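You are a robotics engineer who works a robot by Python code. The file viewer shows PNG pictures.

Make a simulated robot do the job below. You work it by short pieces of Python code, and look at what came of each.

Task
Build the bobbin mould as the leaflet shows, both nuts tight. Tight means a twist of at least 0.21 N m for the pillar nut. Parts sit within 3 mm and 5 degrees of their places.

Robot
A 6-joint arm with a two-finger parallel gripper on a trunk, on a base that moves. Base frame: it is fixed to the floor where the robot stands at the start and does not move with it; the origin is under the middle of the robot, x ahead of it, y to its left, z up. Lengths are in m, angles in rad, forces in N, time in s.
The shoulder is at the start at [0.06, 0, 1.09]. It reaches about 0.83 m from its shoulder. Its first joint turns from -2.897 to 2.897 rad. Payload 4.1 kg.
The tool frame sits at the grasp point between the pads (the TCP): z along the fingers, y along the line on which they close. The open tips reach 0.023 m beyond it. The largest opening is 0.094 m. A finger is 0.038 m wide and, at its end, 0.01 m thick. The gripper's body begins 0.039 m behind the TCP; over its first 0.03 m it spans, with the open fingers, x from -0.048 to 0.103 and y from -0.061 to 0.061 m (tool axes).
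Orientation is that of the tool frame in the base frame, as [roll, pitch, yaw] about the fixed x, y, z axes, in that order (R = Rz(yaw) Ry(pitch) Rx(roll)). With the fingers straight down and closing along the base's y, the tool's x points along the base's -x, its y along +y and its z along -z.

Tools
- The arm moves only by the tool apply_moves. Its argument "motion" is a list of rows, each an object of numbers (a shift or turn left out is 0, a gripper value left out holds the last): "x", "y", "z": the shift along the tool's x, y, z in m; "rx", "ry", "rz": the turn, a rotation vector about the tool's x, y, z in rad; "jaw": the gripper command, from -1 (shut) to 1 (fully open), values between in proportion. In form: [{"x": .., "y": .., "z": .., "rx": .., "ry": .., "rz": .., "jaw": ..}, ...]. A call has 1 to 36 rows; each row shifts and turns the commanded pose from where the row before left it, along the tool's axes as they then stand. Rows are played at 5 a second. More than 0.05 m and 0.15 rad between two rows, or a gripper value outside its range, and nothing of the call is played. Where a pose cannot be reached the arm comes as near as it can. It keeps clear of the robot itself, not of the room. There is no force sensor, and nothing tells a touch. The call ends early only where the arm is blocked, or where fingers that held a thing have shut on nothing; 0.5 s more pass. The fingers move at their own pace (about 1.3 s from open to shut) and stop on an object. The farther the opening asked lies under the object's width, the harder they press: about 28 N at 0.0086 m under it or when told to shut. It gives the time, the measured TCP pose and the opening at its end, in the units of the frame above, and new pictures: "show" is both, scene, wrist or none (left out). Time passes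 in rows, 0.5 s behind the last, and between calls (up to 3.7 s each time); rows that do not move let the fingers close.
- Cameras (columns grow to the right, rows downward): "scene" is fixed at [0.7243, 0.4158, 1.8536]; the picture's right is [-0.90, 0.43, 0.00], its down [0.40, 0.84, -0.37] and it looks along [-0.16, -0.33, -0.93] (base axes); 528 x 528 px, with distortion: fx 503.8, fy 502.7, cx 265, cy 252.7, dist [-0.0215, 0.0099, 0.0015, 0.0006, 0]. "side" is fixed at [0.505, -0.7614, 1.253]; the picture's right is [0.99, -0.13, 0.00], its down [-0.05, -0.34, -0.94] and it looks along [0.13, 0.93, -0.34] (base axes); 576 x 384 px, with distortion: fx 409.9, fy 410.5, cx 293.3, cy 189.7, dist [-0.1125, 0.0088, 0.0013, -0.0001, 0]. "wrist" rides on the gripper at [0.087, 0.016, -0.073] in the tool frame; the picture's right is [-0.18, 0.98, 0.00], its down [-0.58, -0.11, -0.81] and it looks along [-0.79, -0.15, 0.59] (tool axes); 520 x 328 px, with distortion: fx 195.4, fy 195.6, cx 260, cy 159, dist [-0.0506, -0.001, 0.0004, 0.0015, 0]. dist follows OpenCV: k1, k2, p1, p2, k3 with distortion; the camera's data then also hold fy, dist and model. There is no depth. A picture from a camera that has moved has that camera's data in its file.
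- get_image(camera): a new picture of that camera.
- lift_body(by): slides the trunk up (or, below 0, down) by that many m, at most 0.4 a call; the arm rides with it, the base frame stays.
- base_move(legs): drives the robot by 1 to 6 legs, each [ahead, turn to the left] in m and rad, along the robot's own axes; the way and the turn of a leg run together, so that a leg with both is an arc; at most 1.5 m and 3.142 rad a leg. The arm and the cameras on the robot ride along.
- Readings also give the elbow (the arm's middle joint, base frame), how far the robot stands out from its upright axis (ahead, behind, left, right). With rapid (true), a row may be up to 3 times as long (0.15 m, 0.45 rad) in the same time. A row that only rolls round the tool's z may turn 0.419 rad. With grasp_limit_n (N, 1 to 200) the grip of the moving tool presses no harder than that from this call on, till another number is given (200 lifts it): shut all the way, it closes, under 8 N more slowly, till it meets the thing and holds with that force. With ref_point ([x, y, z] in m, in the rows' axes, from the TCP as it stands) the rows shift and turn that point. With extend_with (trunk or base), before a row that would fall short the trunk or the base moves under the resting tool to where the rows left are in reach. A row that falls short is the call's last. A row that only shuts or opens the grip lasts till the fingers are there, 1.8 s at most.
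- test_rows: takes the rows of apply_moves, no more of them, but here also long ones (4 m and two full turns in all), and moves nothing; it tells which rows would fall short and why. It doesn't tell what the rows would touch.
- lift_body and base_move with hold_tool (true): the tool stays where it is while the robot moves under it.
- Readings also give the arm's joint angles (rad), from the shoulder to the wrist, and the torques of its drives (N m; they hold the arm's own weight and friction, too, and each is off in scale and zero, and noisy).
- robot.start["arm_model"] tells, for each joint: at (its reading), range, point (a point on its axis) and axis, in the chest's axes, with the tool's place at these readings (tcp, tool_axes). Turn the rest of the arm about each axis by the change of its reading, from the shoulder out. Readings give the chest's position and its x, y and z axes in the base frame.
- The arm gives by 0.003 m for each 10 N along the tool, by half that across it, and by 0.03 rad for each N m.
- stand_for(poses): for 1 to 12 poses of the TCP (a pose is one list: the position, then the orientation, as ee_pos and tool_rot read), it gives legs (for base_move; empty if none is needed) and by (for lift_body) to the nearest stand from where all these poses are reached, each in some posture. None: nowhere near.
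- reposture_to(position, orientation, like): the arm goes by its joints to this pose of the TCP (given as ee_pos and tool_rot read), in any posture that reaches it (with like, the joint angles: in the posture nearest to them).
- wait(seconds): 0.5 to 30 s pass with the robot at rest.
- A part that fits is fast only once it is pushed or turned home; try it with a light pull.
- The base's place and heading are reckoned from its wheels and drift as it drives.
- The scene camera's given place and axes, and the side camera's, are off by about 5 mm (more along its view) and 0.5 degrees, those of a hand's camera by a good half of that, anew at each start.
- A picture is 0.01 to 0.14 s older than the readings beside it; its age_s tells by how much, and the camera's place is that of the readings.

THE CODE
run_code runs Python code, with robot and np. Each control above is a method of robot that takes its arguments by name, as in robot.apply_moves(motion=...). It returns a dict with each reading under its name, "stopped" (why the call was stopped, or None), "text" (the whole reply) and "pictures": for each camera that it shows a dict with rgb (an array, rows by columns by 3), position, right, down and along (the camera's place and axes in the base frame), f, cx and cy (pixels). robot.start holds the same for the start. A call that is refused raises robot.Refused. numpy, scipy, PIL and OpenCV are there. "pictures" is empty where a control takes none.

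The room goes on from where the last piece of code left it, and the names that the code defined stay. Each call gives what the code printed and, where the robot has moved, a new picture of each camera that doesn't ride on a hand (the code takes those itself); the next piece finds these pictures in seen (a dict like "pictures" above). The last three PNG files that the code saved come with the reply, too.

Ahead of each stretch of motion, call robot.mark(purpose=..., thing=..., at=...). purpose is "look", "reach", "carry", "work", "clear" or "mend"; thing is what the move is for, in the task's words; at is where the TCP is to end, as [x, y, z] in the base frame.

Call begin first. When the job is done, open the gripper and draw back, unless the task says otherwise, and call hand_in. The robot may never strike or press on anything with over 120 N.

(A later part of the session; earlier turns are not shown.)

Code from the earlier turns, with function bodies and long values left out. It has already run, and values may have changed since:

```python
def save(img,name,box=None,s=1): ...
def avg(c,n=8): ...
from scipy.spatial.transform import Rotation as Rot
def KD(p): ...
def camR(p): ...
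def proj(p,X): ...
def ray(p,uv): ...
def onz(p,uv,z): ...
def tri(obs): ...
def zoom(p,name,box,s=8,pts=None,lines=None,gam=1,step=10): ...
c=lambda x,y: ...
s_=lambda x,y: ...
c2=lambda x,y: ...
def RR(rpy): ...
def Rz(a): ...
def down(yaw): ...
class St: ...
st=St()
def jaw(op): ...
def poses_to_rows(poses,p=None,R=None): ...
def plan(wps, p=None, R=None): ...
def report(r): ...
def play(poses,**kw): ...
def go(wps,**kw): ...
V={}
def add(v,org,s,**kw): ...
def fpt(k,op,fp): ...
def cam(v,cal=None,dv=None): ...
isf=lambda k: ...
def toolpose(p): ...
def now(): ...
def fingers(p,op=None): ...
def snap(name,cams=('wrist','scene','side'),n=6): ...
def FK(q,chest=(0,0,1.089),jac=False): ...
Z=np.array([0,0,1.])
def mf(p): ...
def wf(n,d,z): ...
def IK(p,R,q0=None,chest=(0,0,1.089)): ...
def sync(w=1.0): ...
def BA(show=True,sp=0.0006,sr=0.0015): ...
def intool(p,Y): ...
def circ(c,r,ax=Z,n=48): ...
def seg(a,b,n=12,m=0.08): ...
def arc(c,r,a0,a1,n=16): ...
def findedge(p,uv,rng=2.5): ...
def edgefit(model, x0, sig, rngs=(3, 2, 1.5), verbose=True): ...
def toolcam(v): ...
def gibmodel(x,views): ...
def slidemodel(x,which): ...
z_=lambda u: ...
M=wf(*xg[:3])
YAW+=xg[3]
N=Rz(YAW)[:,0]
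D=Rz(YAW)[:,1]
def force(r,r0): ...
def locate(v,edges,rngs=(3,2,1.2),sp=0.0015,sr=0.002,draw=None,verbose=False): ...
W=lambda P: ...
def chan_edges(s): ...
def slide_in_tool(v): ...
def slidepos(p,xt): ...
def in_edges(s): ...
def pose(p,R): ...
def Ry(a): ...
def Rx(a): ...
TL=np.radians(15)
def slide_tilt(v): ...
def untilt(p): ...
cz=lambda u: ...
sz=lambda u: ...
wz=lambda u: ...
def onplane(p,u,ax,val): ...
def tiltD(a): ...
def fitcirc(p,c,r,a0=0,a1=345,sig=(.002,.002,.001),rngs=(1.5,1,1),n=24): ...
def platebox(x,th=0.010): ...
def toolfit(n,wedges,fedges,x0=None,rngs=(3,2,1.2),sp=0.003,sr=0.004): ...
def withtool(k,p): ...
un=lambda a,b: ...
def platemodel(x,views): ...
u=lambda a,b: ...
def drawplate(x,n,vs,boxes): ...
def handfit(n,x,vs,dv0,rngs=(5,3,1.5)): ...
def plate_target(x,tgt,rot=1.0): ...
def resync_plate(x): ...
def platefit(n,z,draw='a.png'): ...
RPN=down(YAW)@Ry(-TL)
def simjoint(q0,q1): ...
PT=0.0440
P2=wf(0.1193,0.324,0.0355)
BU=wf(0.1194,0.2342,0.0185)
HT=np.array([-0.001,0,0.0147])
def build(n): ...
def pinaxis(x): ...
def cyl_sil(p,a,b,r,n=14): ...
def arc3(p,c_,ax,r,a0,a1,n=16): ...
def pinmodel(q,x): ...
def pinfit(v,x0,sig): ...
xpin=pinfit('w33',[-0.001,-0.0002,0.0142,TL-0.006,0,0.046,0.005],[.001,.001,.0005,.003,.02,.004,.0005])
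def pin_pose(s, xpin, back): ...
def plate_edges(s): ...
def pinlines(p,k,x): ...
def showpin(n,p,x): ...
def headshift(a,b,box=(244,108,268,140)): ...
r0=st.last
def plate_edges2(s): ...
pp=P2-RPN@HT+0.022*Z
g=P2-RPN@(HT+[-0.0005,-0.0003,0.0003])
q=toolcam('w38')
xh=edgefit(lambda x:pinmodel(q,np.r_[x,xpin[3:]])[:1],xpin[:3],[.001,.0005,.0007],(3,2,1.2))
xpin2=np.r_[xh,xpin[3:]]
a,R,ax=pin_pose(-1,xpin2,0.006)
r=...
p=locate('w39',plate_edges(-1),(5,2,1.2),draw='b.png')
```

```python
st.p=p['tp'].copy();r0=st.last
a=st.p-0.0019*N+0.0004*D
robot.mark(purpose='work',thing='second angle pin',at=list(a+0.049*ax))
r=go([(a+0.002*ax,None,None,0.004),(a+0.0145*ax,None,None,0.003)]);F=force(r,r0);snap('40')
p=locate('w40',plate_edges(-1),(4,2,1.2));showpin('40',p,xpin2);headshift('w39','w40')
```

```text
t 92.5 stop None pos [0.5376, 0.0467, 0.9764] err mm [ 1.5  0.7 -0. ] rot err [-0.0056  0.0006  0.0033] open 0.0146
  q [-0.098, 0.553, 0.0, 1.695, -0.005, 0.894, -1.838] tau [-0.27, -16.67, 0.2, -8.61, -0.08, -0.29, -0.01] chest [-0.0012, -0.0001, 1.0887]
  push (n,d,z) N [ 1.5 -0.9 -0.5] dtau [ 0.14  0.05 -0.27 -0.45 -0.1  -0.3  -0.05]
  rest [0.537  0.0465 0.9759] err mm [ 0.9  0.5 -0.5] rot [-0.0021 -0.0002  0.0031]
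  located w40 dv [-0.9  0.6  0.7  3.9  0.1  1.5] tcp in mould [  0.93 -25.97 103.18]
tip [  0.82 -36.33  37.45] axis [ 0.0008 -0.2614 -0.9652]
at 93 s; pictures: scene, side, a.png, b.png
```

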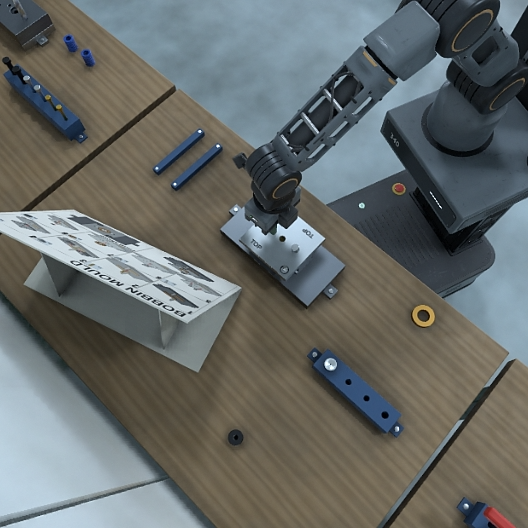

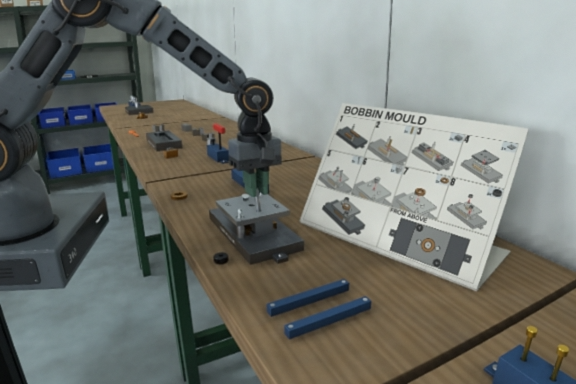

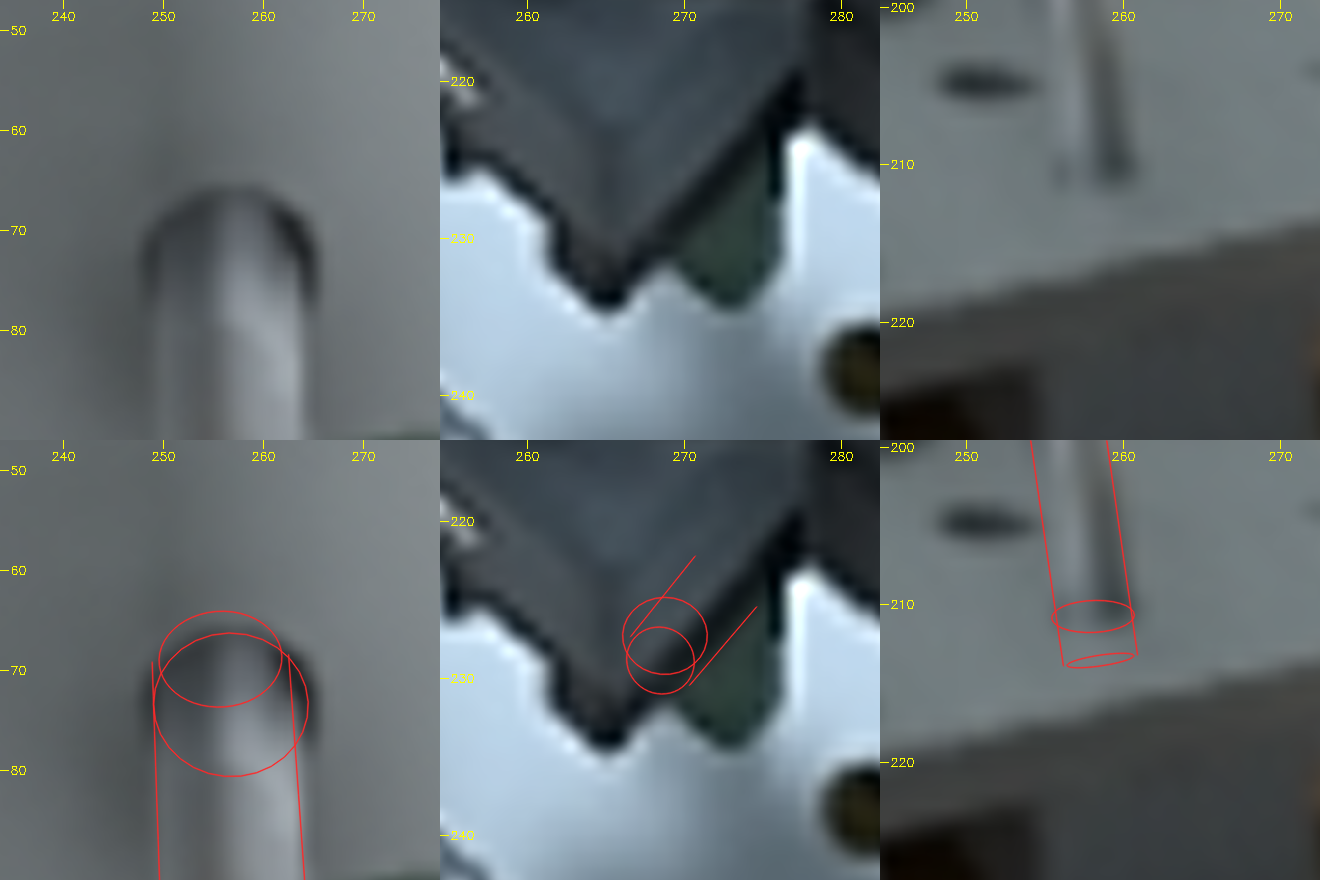

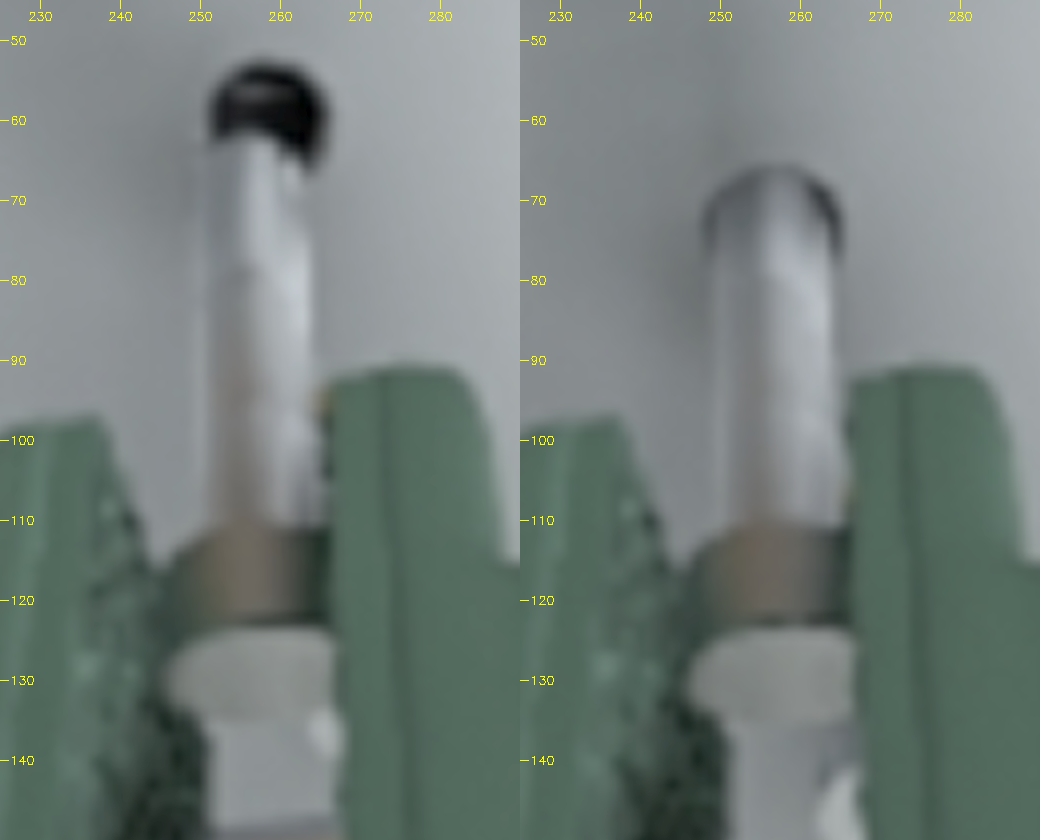

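```python
r0=st.last;a=st.p-0.0002*N
r=go([(a+0.009*ax,None,None,0.003),(a+0.029*ax,None,None,0.006),(a+0.0356*ax,None,None,0.0035)]);F=force(r,r0);snap('41')
p=locate('w41',plate_edges2(-1),(5,2,1.2),draw='a.png');headshift('w40','w41')
```

```text
t 94.8 stop None pos [0.5405, 0.0383, 0.9433] err mm [1.3 1.  1.3] rot err [-0.0019  0.0021  0.0063] open 0.0146
  q [-0.079, 0.623, 0.0, 1.696, -0.003, 0.824, -1.862] tau [1.31, -15.54, 0.23, -8.71, -0.34, -0.71, -0.04] chest [-0.0001, 0.001, 1.0903]
  push (n,d,z) N [ 1.5 -3.3 -3. ] dtau [ 1.58  1.13  0.03 -0.1  -0.26 -0.42 -0.03]
  rest [0.5397 0.0368 0.9429] err mm [ 0.6 -0.5  0.9] rot [-0.002   0.0006  0.0049]
  located w41 dv [-0.9  2.1 -0.3  2.3 -1.3  2.5] tcp in mould [  0.59 -34.71  69.22]
at 95 s; pictures: scene, side, a.png, b.png
```

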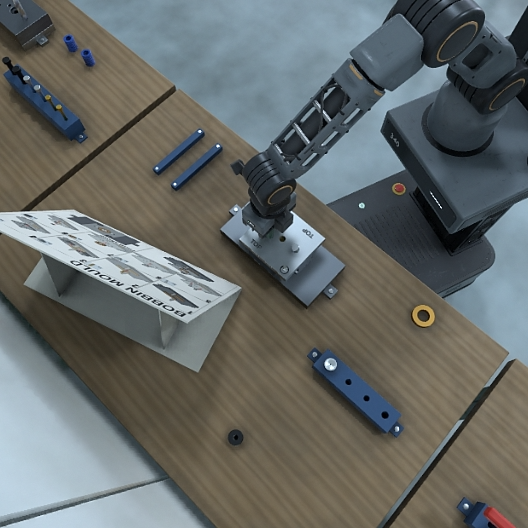

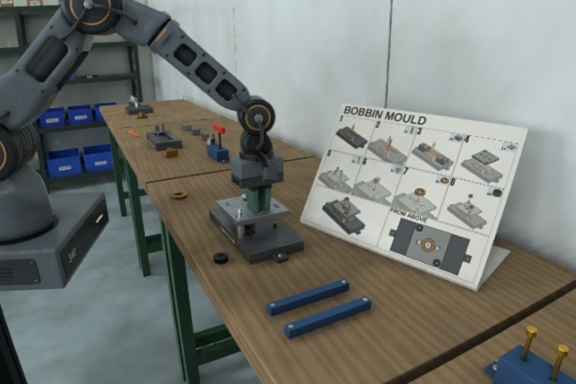

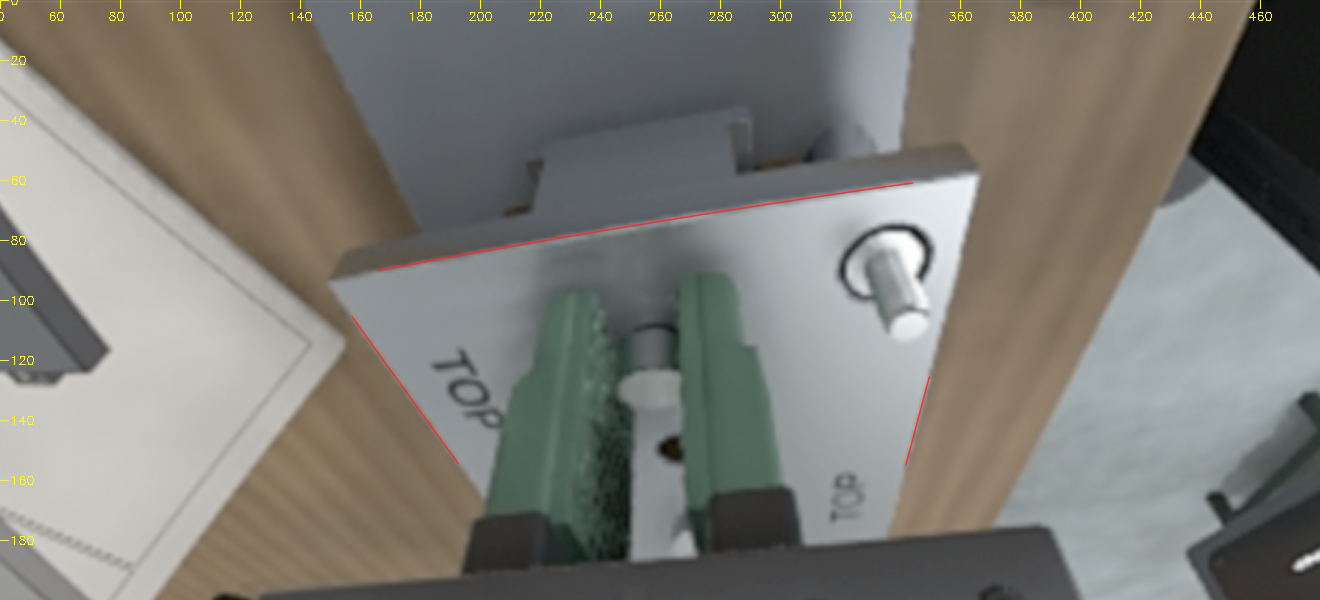

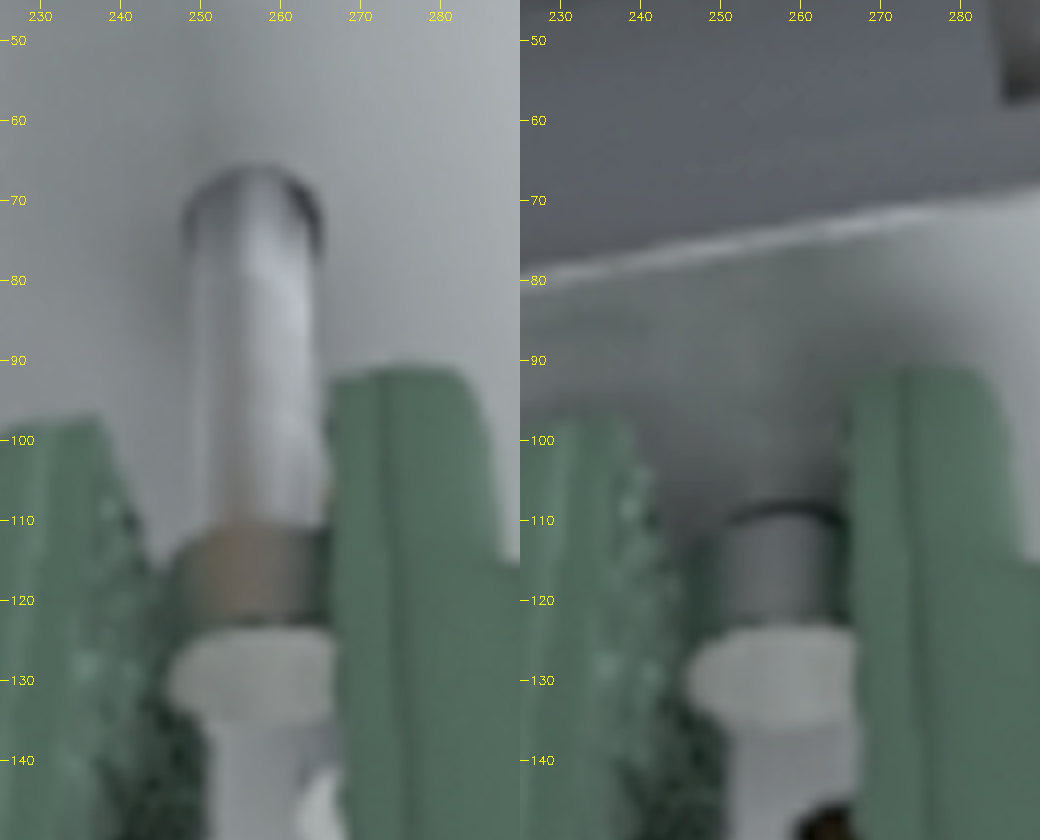

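```python
st.p=wf(0.0006,-0.0347,0.0685);RB=down(YAW+np.pi/2)
robot.mark(purpose='clear',thing='second angle pin',at=list(wf(0,-0.034,0.10)))
r=play([(st.p,st.R,0.030)]+plan([(wf(0.0006,-0.034,0.10),None,0.040,0.02)]))
robot.mark(purpose='reach',thing='sprue bush',at=list(BU+0.014*Z))
r=go([(wf(0.055,0.09,0.105),RB,None,0.046),(BU+0.06*Z-0.015*D,RB,None,0.045),(BU+0.032*Z,None,None,0.016)]);snap('42')
RT=0.0068
p=locate('w42',[arc(BU,.012,0,345,36)],(4,2,1.2),sp=0.0012,draw='a.png')
zoom(V['s42'],'b.png',(205,135,300,240),9)
```

```text
t 96.5 stop None pos [0.5422, 0.0377, 0.9734] err mm [ 3.6 -1.8 -0. ] rot err [-0.0019  0.0021  0.0063] open 0.0396
  q [-0.079, 0.565, 0.0, 1.682, -0.003, 0.895, -1.862] tau [-0.36, -16.05, 0.46, -8.45, 0.14, 0.08, -0.02] chest [0.0005, 0.0004, 1.0892]
t 98.7 stop None pos [0.5536, 0.3297, 0.9223] err mm [-0.1 -2.8 -1.6] rot err [-0.008   0.004   0.0053] open 0.0396
  q [-0.592, 0.998, 0.0, 1.072, -0.005, 1.077, -1.347] tau [-0.45, -21.22, 0.14, -8.98, 0.13, 0.02, 0.04] chest [0.0004, 0.0006, 1.0893]
  rest [0.5529 0.3303 0.9204] err mm [-0.8 -2.2 -3.5] rot [-0.0058  0.0011  0.005 ]
  located w42 dv [-1.1  1.5  0.5 -0.3  0.3 -0. ] tcp in mould [117.39 234.25  47.51]
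at 99 s; pictures: scene, side, a.png, b.png
```

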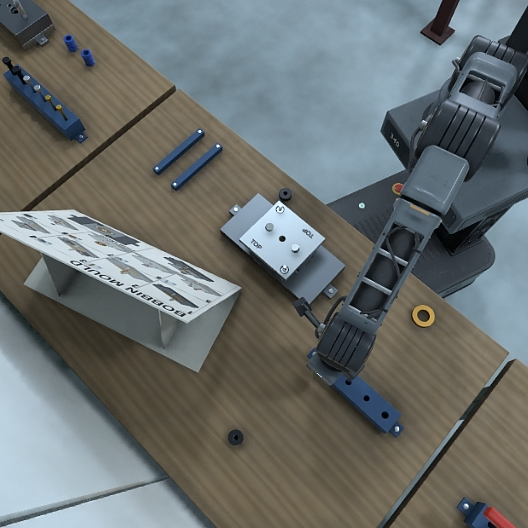

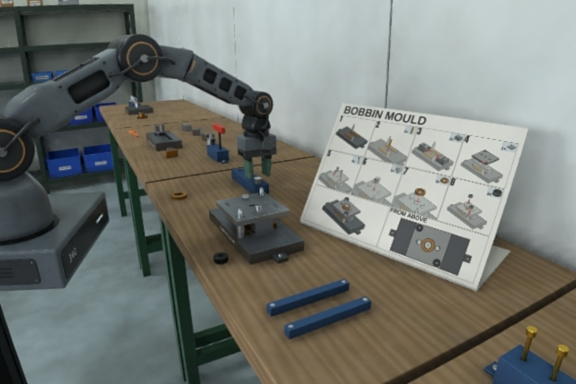

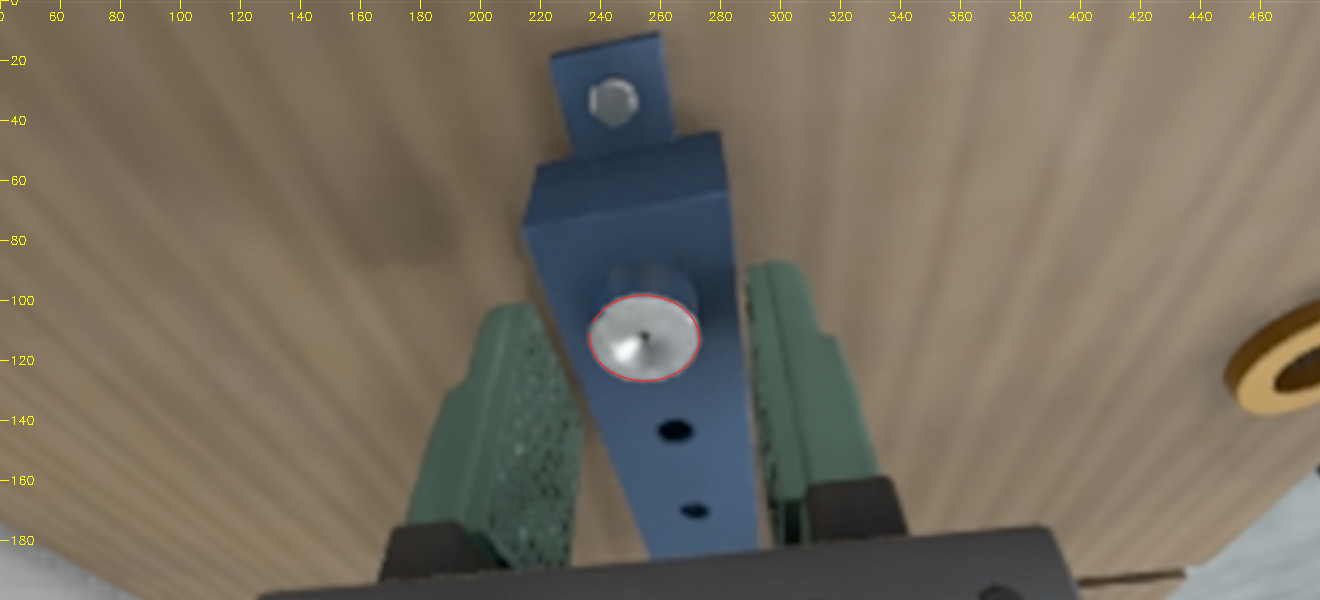

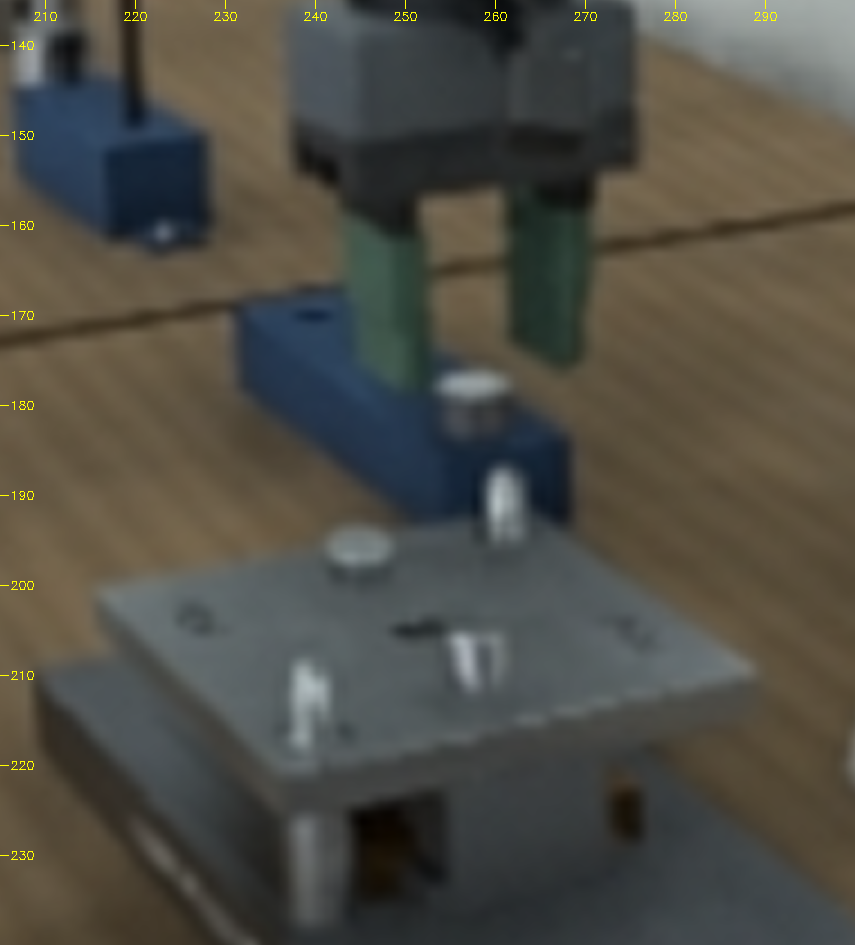

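```python
st.p=p['tp'].copy()
g=BU+0.0148*Z
r=play(plan([(g,None,None,0.008)])+[(g,st.R,None),(g,st.R,0.0)]);snap('43')
assert 0.020<r['opening']<0.026
def disc_in_tool(v,c0_,r_,arcs,sig=(.0015,.0006,.0005)):
    q=toolcam(v);return edgefit(lambda x:[(q,arc(x,r_,a0,a1,14)) for a0,a1 in arcs],c0_,sig,(3,2,1.2))
xb=disc_in_tool('w43',[0,-0.0002,0.0148],0.012,[(-70,50),(130,250)])
robot.mark(purpose='carry',thing='sprue bush',at=list(wf(0,0,PT+0.027)))
a=wf(0,-0.0001,PT+0.012+0.016)-RB@xb
r=go([(g+0.014*Z,None,None,0.007),(g+0.04*Z-0.008*D,None,None,0.028),(wf(0.06,0.14,0.115),None,None,0.04),(a+0.018*Z,None,None,0.04),(a,None,None,0.009)]);snap('44')
def plate_edges3(s):
    return [W(e) for e in [seg((-.058,s*.064,PT),(.058,s*.064,PT),24),seg((s*.0598,-s*.06,PT),(s*.0598,s*.025,PT),20),seg((-s*.0598,-s*.0,PT),(-s*.0598,s*.06,PT),18),seg((s*.044,-s*.064,PT),(s*.058,-s*.064,PT),6)]]
p=locate('w44',plate_edges3(-1),(5,2,1.2),draw='a.png')
xb=disc_in_tool('w44',xb,0.012,[(-70,50),(130,250)])
print('bush tip',mf(p['tp']+p['tR']@(xb+[0,0,0.022]))*1e3)
zoom(p,'b.png',(225,70,295,150),10,gam=.7,lines=[proj(p,W(arc((0,0,PT),.0065,0,360,30)))])
zoom(V['s44'],'c.png',(225,170,280,220),14)
```

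```text
t 100.4 stop None pos [0.5561, 0.3304, 0.9095] err mm [ 2.4 -2.1  2.8] rot err [-0.0073  0.0021  0.0053] open 0.0226
  q [-0.588, 1.028, 0.0, 1.056, -0.003, 1.061, -1.351] tau [-0.08, -21.56, 0.16, -8.71, 0.09, 0.08, 0.03] chest [0.0004, 0.0005, 1.0893]
  rest [0.5554 0.3308 0.9098] err mm [ 1.6 -1.7  3. ] rot [-0.0038  0.0011  0.0052]
fit [-0.0006  0.0002  0.0155] 
 sd [0.0004 0.0002 0.0004] rms px 0.2118200953354221
t 103.4 stop None pos [0.5316, 0.0695, 0.9647] err mm [ 5.2 -1.   3.7] rot err [-0.0073  0.0021  0.0063] open 0.0226
  q [-0.147, 0.565, 0.0, 1.716, -0.007, 0.862, -1.791] tau [-0.29, -16.61, 0.13, -8.47, 0.07, 0.19, -0.04] chest [0.0004, 0.0003, 1.0893]
  rest [0.5304 0.0689 0.9647] err mm [ 4.  -1.6  3.8] rot [-0.0042  0.0003  0.006 ]
  located w44 dv [-0.7  0.9  0.1  1.7  2.6 -4.6] tcp in mould [ 3.05 -2.48 91.37]
fit [-0.0012  0.0012  0.0157] 
 sd [0.0004 0.0002 0.0005] rms px 0.34723846650664764
bush tip [ 1.7547 -1.382  53.6319]
at 103 s; pictures: scene, side, a.png, b.png, c.png
```

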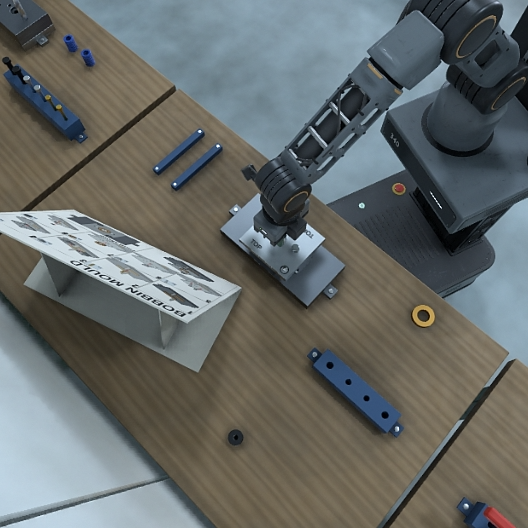

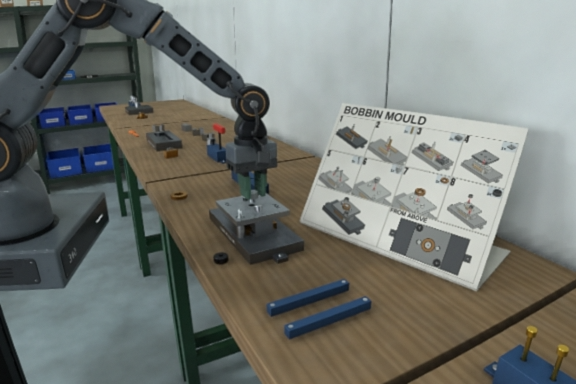

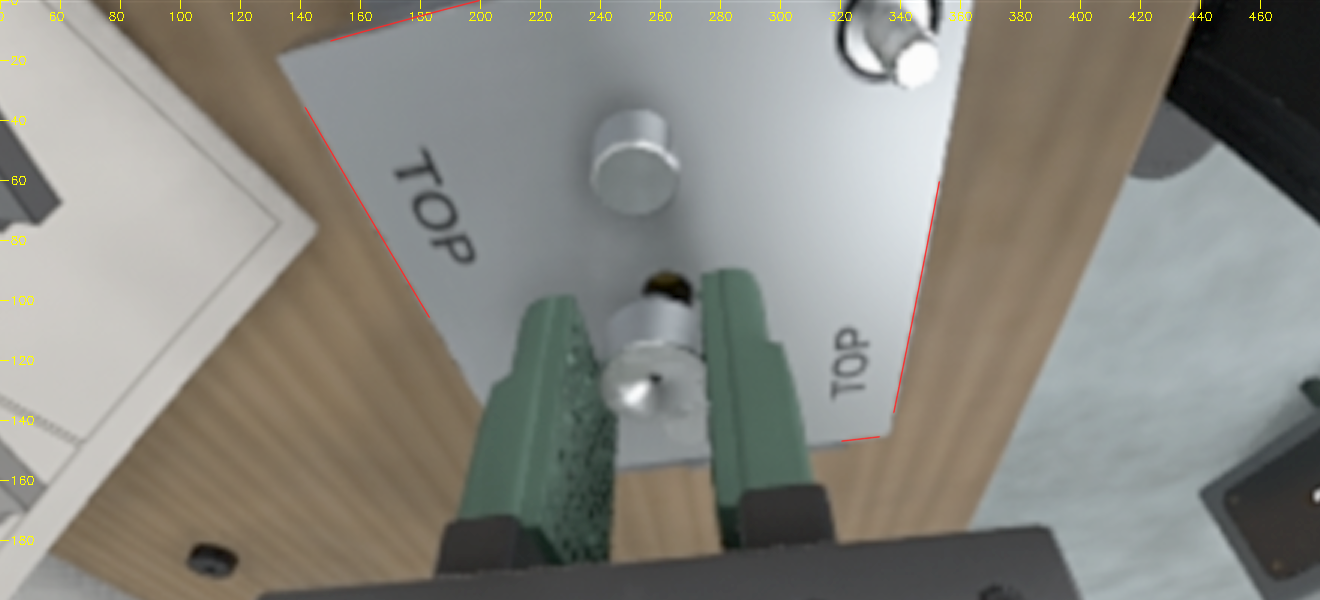

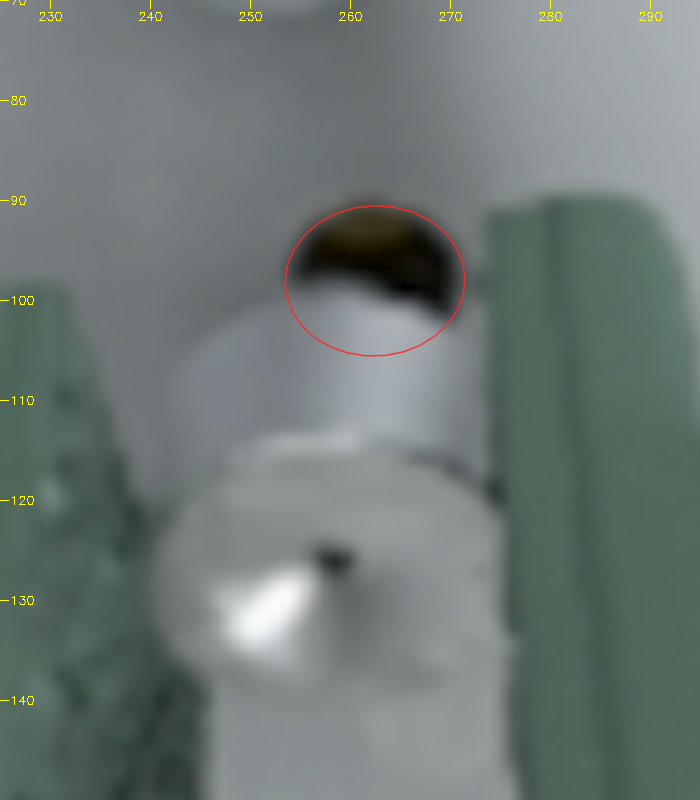

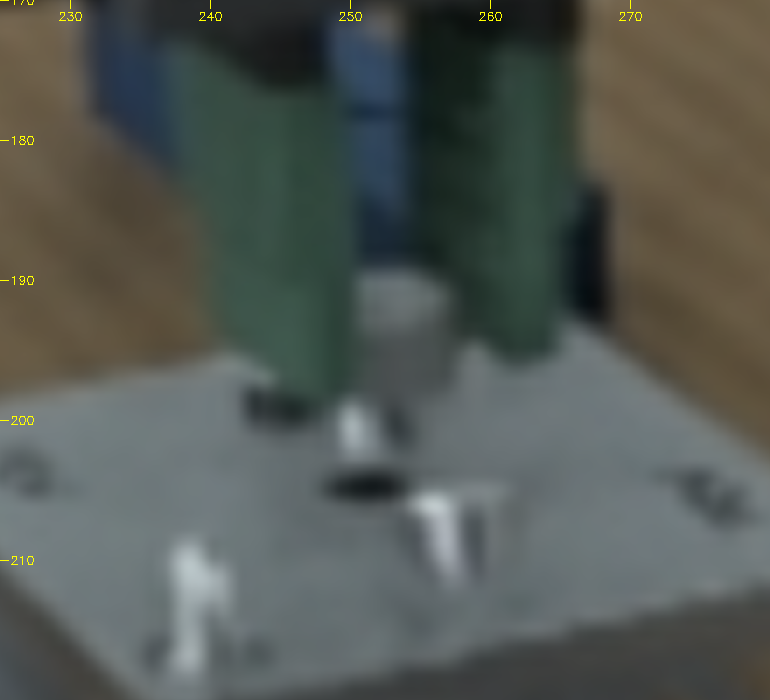

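```python
xb=np.array([-0.0006,0.0001,0.0155])
def bushtip(p): return mf(p['tp']+p['tR']@(xb+[0,0,0.022]))
e=bushtip(p);st.p=p['tp'].copy();r0=st.last
r=go([(st.p-e[0]*N-(e[1]+0.0001)*D-0.0065*Z,None,None,0.004)]);snap('45')
p=locate('w45',plate_edges3(-1),(5,2,1.2));e=bushtip(p);print('tip',e*1e3)
assert np.abs(e[:2]).max()<0.0016
st.p=p['tp'].copy();a=st.p-0.8*(e[0]*N+(e[1]+0.0001)*D);r0=st.last
end=a.copy();end[2]=M[2]+PT+0.012+xb[2]-0.002
robot.mark(purpose='work',thing='sprue bush',at=list(end))
r=go([(a-0.001*Z,None,None,0.003),(end,None,None,0.003)]);force(r,r0);snap('46')
p=locate('w46',plate_edges3(-1),(5,2,1.2),draw='a.png');print('tip',bushtip(p)*1e3);headshift('w45','w46')
zoom(V['s46'],'c.png',(225,170,280,220),14)
```

```text
t 104.1 stop None pos [0.5288, 0.0706, 0.9579] err mm [ 2.4  0.  -0.4] rot err [-0.0073  0.0021  0.0053] open 0.0226
  q [-0.15, 0.572, 0.0, 1.731, -0.007, 0.84, -1.785] tau [-0.5, -16.47, 0.16, -7.77, 0.05, 0.06, 0.07] chest [0.0005, 0.0005, 1.0893]
  rest [0.5283 0.0694 0.9578] err mm [ 1.9 -1.2 -0.5] rot [-0.0045  0.0001  0.0056]
  located w45 dv [-1.3  1.5 -0.4  1.6  0.6 -3.9] tcp in mould [ 0.95 -0.58 83.98]
tip [ 0.7841 -0.0752 46.4837]
t 105.5 stop None pos [0.527, 0.0689, 0.947] err mm [ 0.6 -1.7  4.1] rot err [-0.0072 -0.0034  0.0073] open 0.0226
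  q [-0.148, 0.59, 0.0, 1.74, -0.009, 0.81, -1.785] tau [-1.07, -11.87, 0.33, -4.6, 0.33, 0.43, -0.06] chest [0.0001, 0.0002, 1.0894]
  push (n,d,z) N [-1.7  2.  -9. ] dtau [-0.57  4.6   0.17  3.17  0.28  0.37 -0.13]
  rest [0.5275 0.0677 0.948 ] err mm [ 1.  -2.9  5. ] rot [-0.0056 -0.0025  0.0047]
  located w46 dv [-1.3  2.1 -1.2  1.1  0.7 -2.4] tcp in mould [-0.2  -1.23 73.28]
tip [-0.2956 -0.8107 35.774 ]
at 106 s; pictures: scene, side, a.png, b.png, c.png
```

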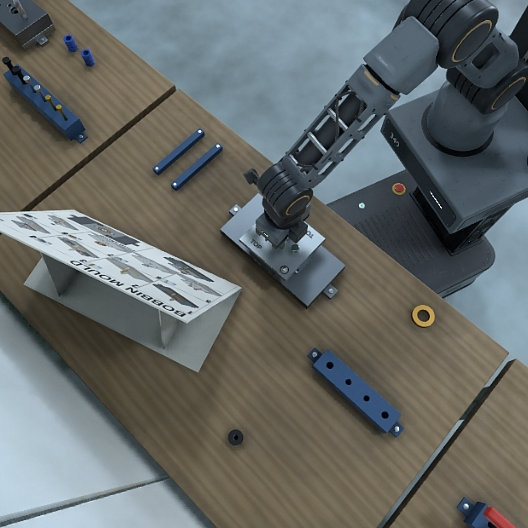

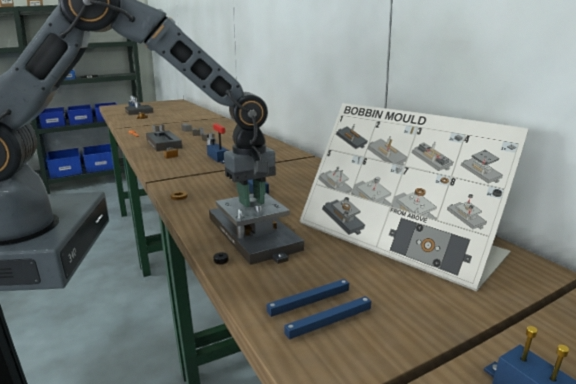

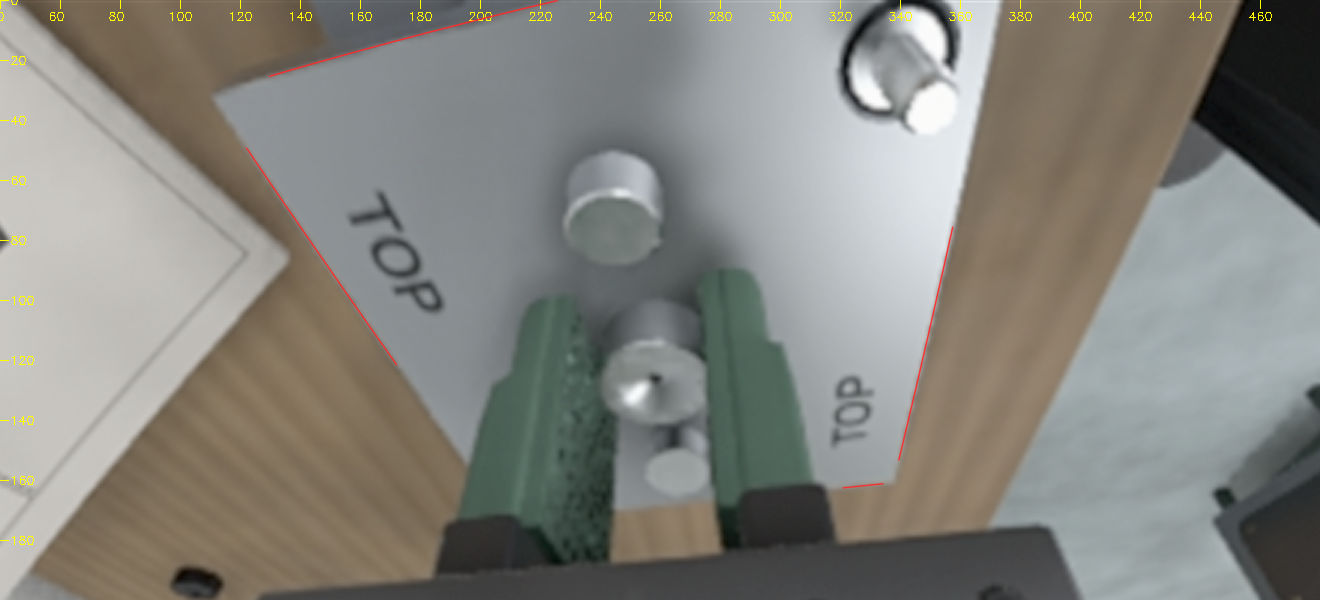

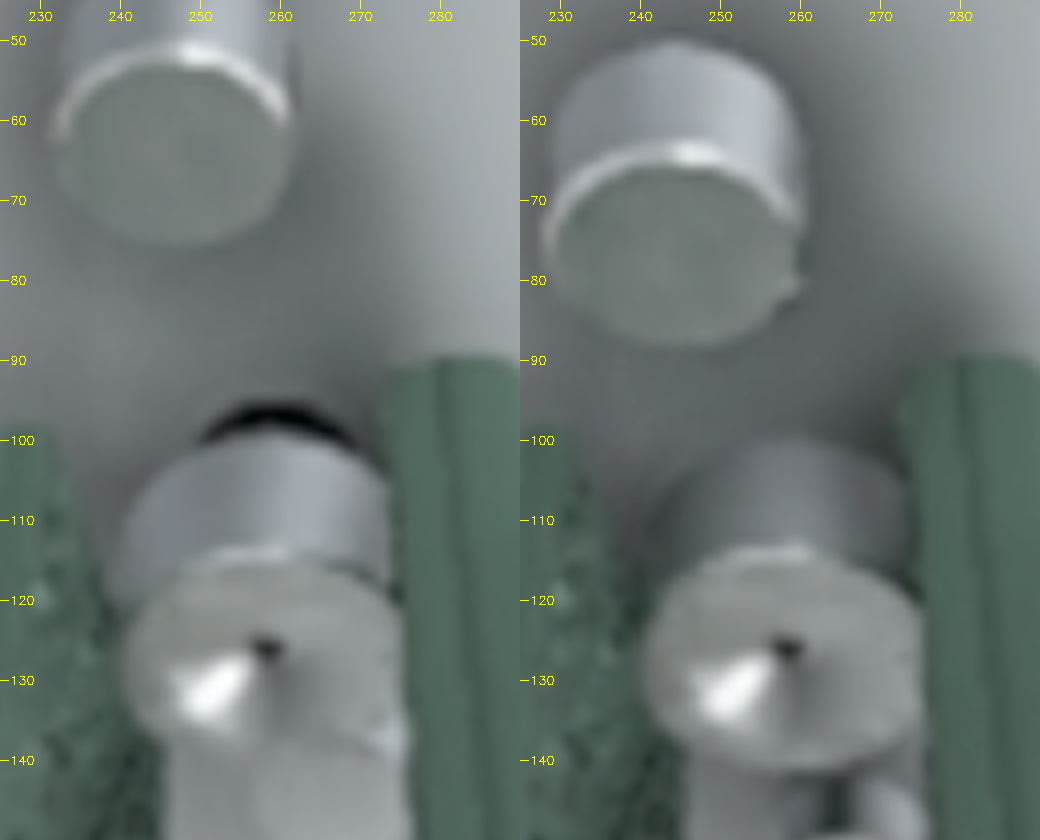

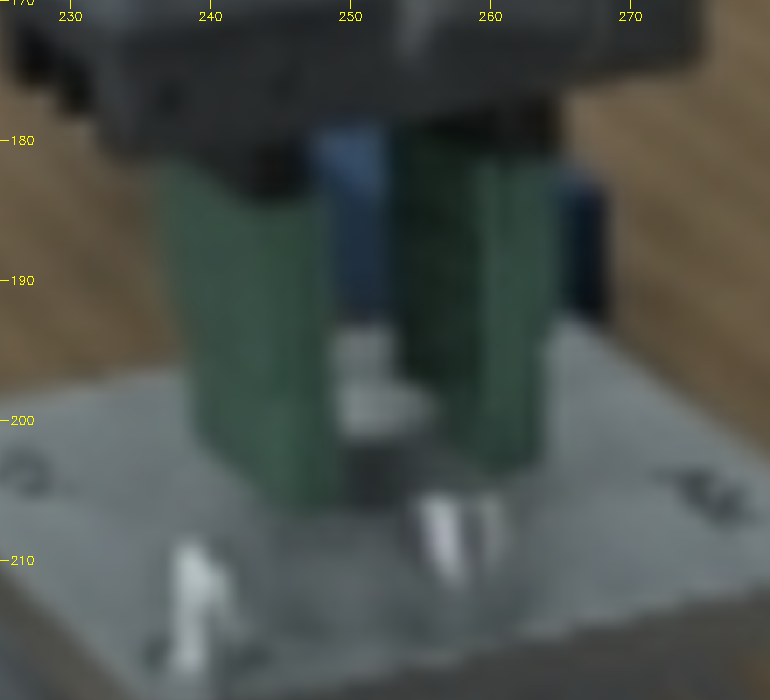

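```python
q=toolcam('w46')
for hh in (0,0.012,0.013,0.014,0.015): print(hh,proj(q,xb+[0.012,0,hh]))
r37=cam('w37');r42=cam('w42');c44=cam('c44')
print('rack hole',mf(tri([(r37,np.array((476,242))/3+[40,0]),(r42,np.array((675,430))/3+[40,0]),(cam('s44'),(251.2,177.8)),(cam('w33'),(253.2,36.5))])[0])*1e3,'bush top in rack',mf(BU)*1e3)
RG0=onz(c44,np.array([1188,152])/6+[225,290],0.858);print(mf(RG0)*1e3)
def ringmodel(x): 
    return [(c44,W(arc(x[:3],x[3],0,350,36))),(c44,W(arc(x[:3],x[4],0,345,24))),(cam('s0'),W(arc(x[:3],x[3],20,120,10))),(cam('s0'),W(arc((x[0],x[1],x[5]),x[3],200,300,10)))]
xr=edgefit(ringmodel,[*mf(RG0),0.023,0.0125,-0.0225],[.002]*6,(1.5,1,1))
zoom(cam('s0'),'a.png',(160,180,200,210),20,lines=[proj(*m) for m in ringmodel(xr)[2:]])
```

```text
0 [[254.1759 113.4427]]
0.012 [[254.4719 100.3138]]
0.013 [[254.4951  99.2939]]
0.014 [[254.5181  98.2846]]
0.015 [[254.541   97.2858]]
rack hole [119.2477 279.8311   5.9353] bush top in rack [119.4 234.2  18.5]
[-89.7218 307.6143 -15.4478]
fit [-0.0907  0.3077 -0.0171  0.0224  0.0126 -0.0223] 
 sd [0.0002 0.0001 0.0003 0.0001 0.0001 0.0004] rms px 0.16906462863848978
at 106 s; pictures: a.png
```

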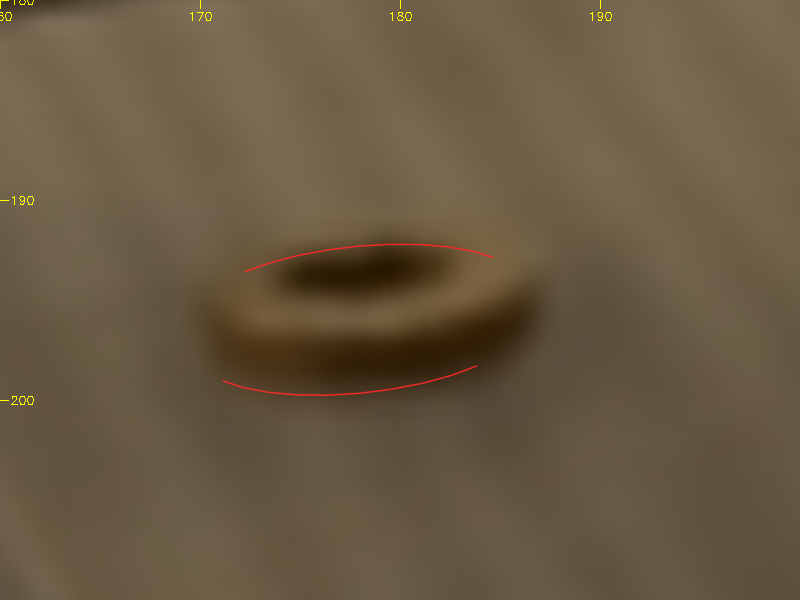

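```python
st.p=wf(0,-0.0005,0.0700)
RG=onz(c44,proj(c44,wf(*xr[:3]))[0],M[2]-0.0145);print(mf(RG))
robot.mark(purpose='clear',thing='sprue bush',at=list(wf(0,0,0.10)))
r=play([(st.p+0.002*Z,st.R,None),(st.p+0.002*Z,st.R,0.034)]+plan([(wf(0,0,0.102),None,0.060,0.02)],st.p+0.002*Z))
robot.mark(purpose='reach',thing='locating ring',at=list(RG+0.017*Z))
r=go([(wf(-0.03,0.11,0.10),None,None,0.046),(RG+0.06*Z-0.012*D,None,None,0.045),(RG+0.032*Z,None,None,0.016)]);snap('47')
p=locate('w47',[arc(RG,.0225,110,250,24),arc(RG,.0127,0,345,30)],(5,3,1.2),sp=0.0012,draw='a.png')
c47,s47=cam('c47'),cam('s47')
mod=lambda x:[(c47,W(arc(x,.012,0,345,24))),(s47,W(arc(x,.012,0,345,24)))]
xbb=edgefit(mod,[0,0,0.0572],[.001]*3,(1,1,1))
zoom(s47,'b.png',(225,180,280,220),16,lines=[proj(*mod(xbb)[1]),proj(s47,W(arc((0,0,PT),.012,170,330)))])
```

```text
[-0.0896  0.3076 -0.0145]
t 107.3 stop None pos [0.5262, 0.0706, 0.9749] err mm [ 0.3 -0.5 -0.5] rot err [-0.008  -0.0014  0.0073] open 0.0595
  q [-0.152, 0.536, 0.0, 1.731, -0.009, 0.876, -1.784] tau [-0.35, -15.44, 0.51, -8.12, 0.08, 0.1, -0.03] chest [0.0004, 0.0004, 1.0893]
t 109.8 stop None pos [0.3319, 0.3224, 0.8883] err mm [-0.4 -3.9 -2.6] rot err [-0.008  -0.0014  0.0073] open 0.0595
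  q [-0.871, 0.602, 0.0, 1.953, -0.01, 0.59, -1.061] tau [-0.25, -15.67, 0.14, -5.71, 0.21, 0.04, -0.03] chest [0.0003, 0.0002, 1.0893]
  rest [0.3321 0.3209 0.8891] err mm [-0.2 -5.4 -1.8] rot [-0.0051 -0.0024  0.0049]
  located w47 dv [-0.2  1.8  1.   0.2  0.5  0. ] tcp in mould [-91.3  304.27  16.63]
fit [ 0.     -0.0003  0.0571] 
 sd [0.0002 0.0002 0.0002] rms px 0.18611180841010178
at 110 s; pictures: scene, side, a.png, b.png
```

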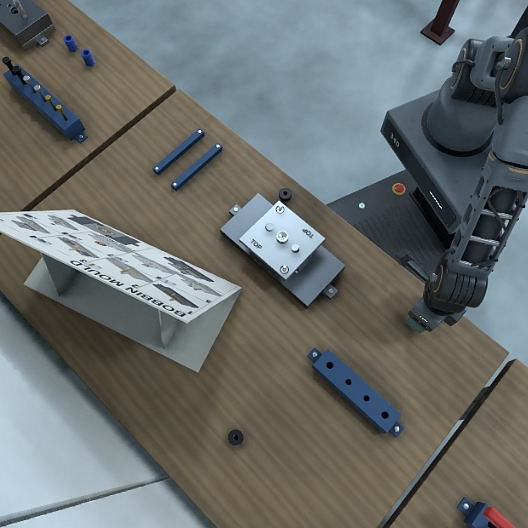

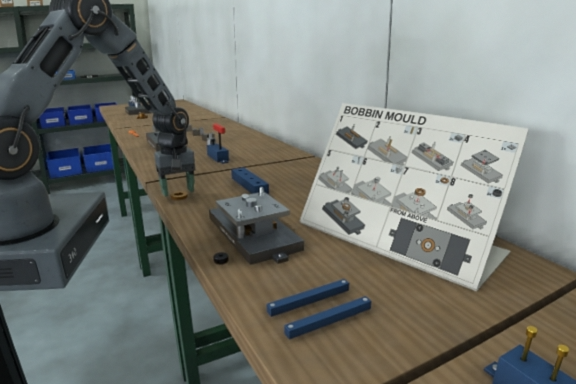

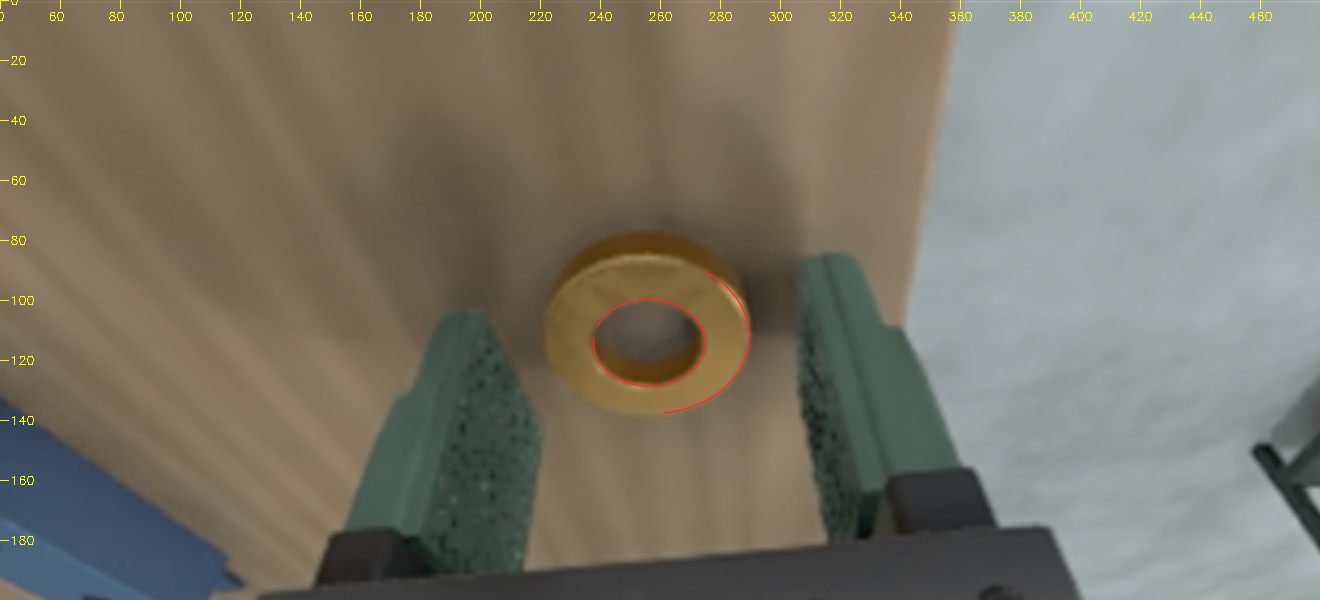

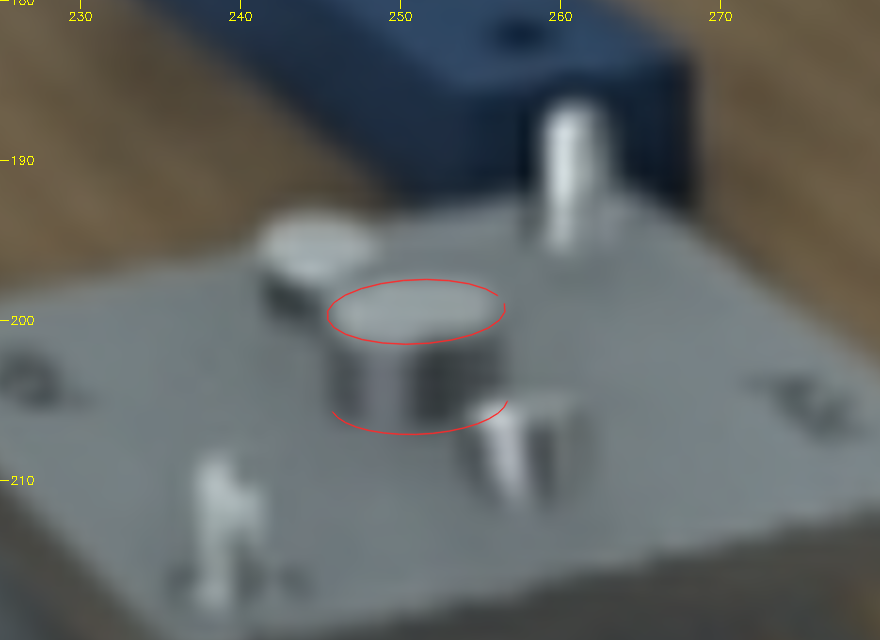

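```python
st.p=p['tp'].copy();st.R=Rot.from_matrix([p['tR'],RR(st.last['tool_rot'])]).mean().as_matrix()
g=RG+0.0168*Z
r=play(plan([(g,RB,None,0.008)])+[(g,RB,None),(g,RB,0.0)]);snap('48')
assert 0.040<r['opening']<0.047
def ring_in_tool(v,x0,sig=(.002,.0006,.0008,.0004,.0004)):
    q=toolcam(v);m=lambda x:[(q,arc(x[:3],x[3],0,345,30)),(q,arc(x[:3],x[4],140,235,14))]
    x=edgefit(m,x0,sig,(4,2,1.2));zoom(q,'b.png',(205,80,315,165),8,gam=.7,lines=[proj(*k) for k in m(x)]);return x
xr=ring_in_tool('w48',[0,0,0.0168,0.0127,0.0225])
robot.mark(purpose='carry',thing='locating ring',at=list(wf(0,0,PT+0.025)))
a=wf(-0.001,0,0.057+0.008+0.005)-RB@xr[:3]
r=go([(g+0.02*Z,None,None,0.02),(wf(-0.07,0.24,0.085),None,None,0.04),(wf(-0.025,0.085,0.108),None,None,0.045),(a+0.016*Z,None,None,0.035),(a,None,None,0.008)]);snap('49')
p=locate('w49',plate_edges3(-1)[:3]+[W(arc((0,-.0338,0.054),.0079,0,345,20))],(5,2,1.2),draw='a.png')
def ringbot(p): return mf(p['tp']+p['tR']@(xr[:3]+[0,0,0.008]))
print('ring bottom',ringbot(p)*1e3)
```

```text
t 111.8 stop None pos [0.3328, 0.327, 0.8735] err mm [ 0.5  0.7 -2.2] rot err [ 0.0041  0.0033 -0.0037] open 0.045
  q [-0.874, 0.644, 0.0, 1.939, 0.007, 0.557, -1.065] tau [-0.5, -15.35, 0.21, -5.96, 0.14, 0.0, -0.05] chest [0.0004, 0.0004, 1.0893]
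  rest [0.3327 0.3272 0.8744] err mm [ 0.4  1.  -1.4] rot [ 0.0058 -0.0011 -0.0068]
fit [ 0.0002 -0.0001  0.0166  0.0127  0.0227] 
 sd [0.0007 0.0001 0.0007 0.0001 0.0002] rms px 0.37103055151379744
t 114.9 stop None pos [0.5234, 0.0726, 0.9575] err mm [-1.5  1.7 -2.5] rot err [ 0.0022  0.0026 -0.0037] open 0.045
  q [-0.154, 0.559, 0.0, 1.752, 0.005, 0.833, -1.782] tau [-0.36, -16.9, 0.46, -7.74, 0.08, 0.04, 0.02] chest [0.0004, 0.0005, 1.0893]
  rest [0.5225 0.0721 0.9577] err mm [-2.4  1.2 -2.3] rot [ 0.0043  0.0013 -0.0044]
  located w49 dv [-0.7  0.5  0.   2.  -2.4 -1.4] tcp in mould [-3.27  2.9  84.29]
ring bottom [-3.1355  2.8283 59.6939]
at 115 s; pictures: scene, side, b.png, a.png
```

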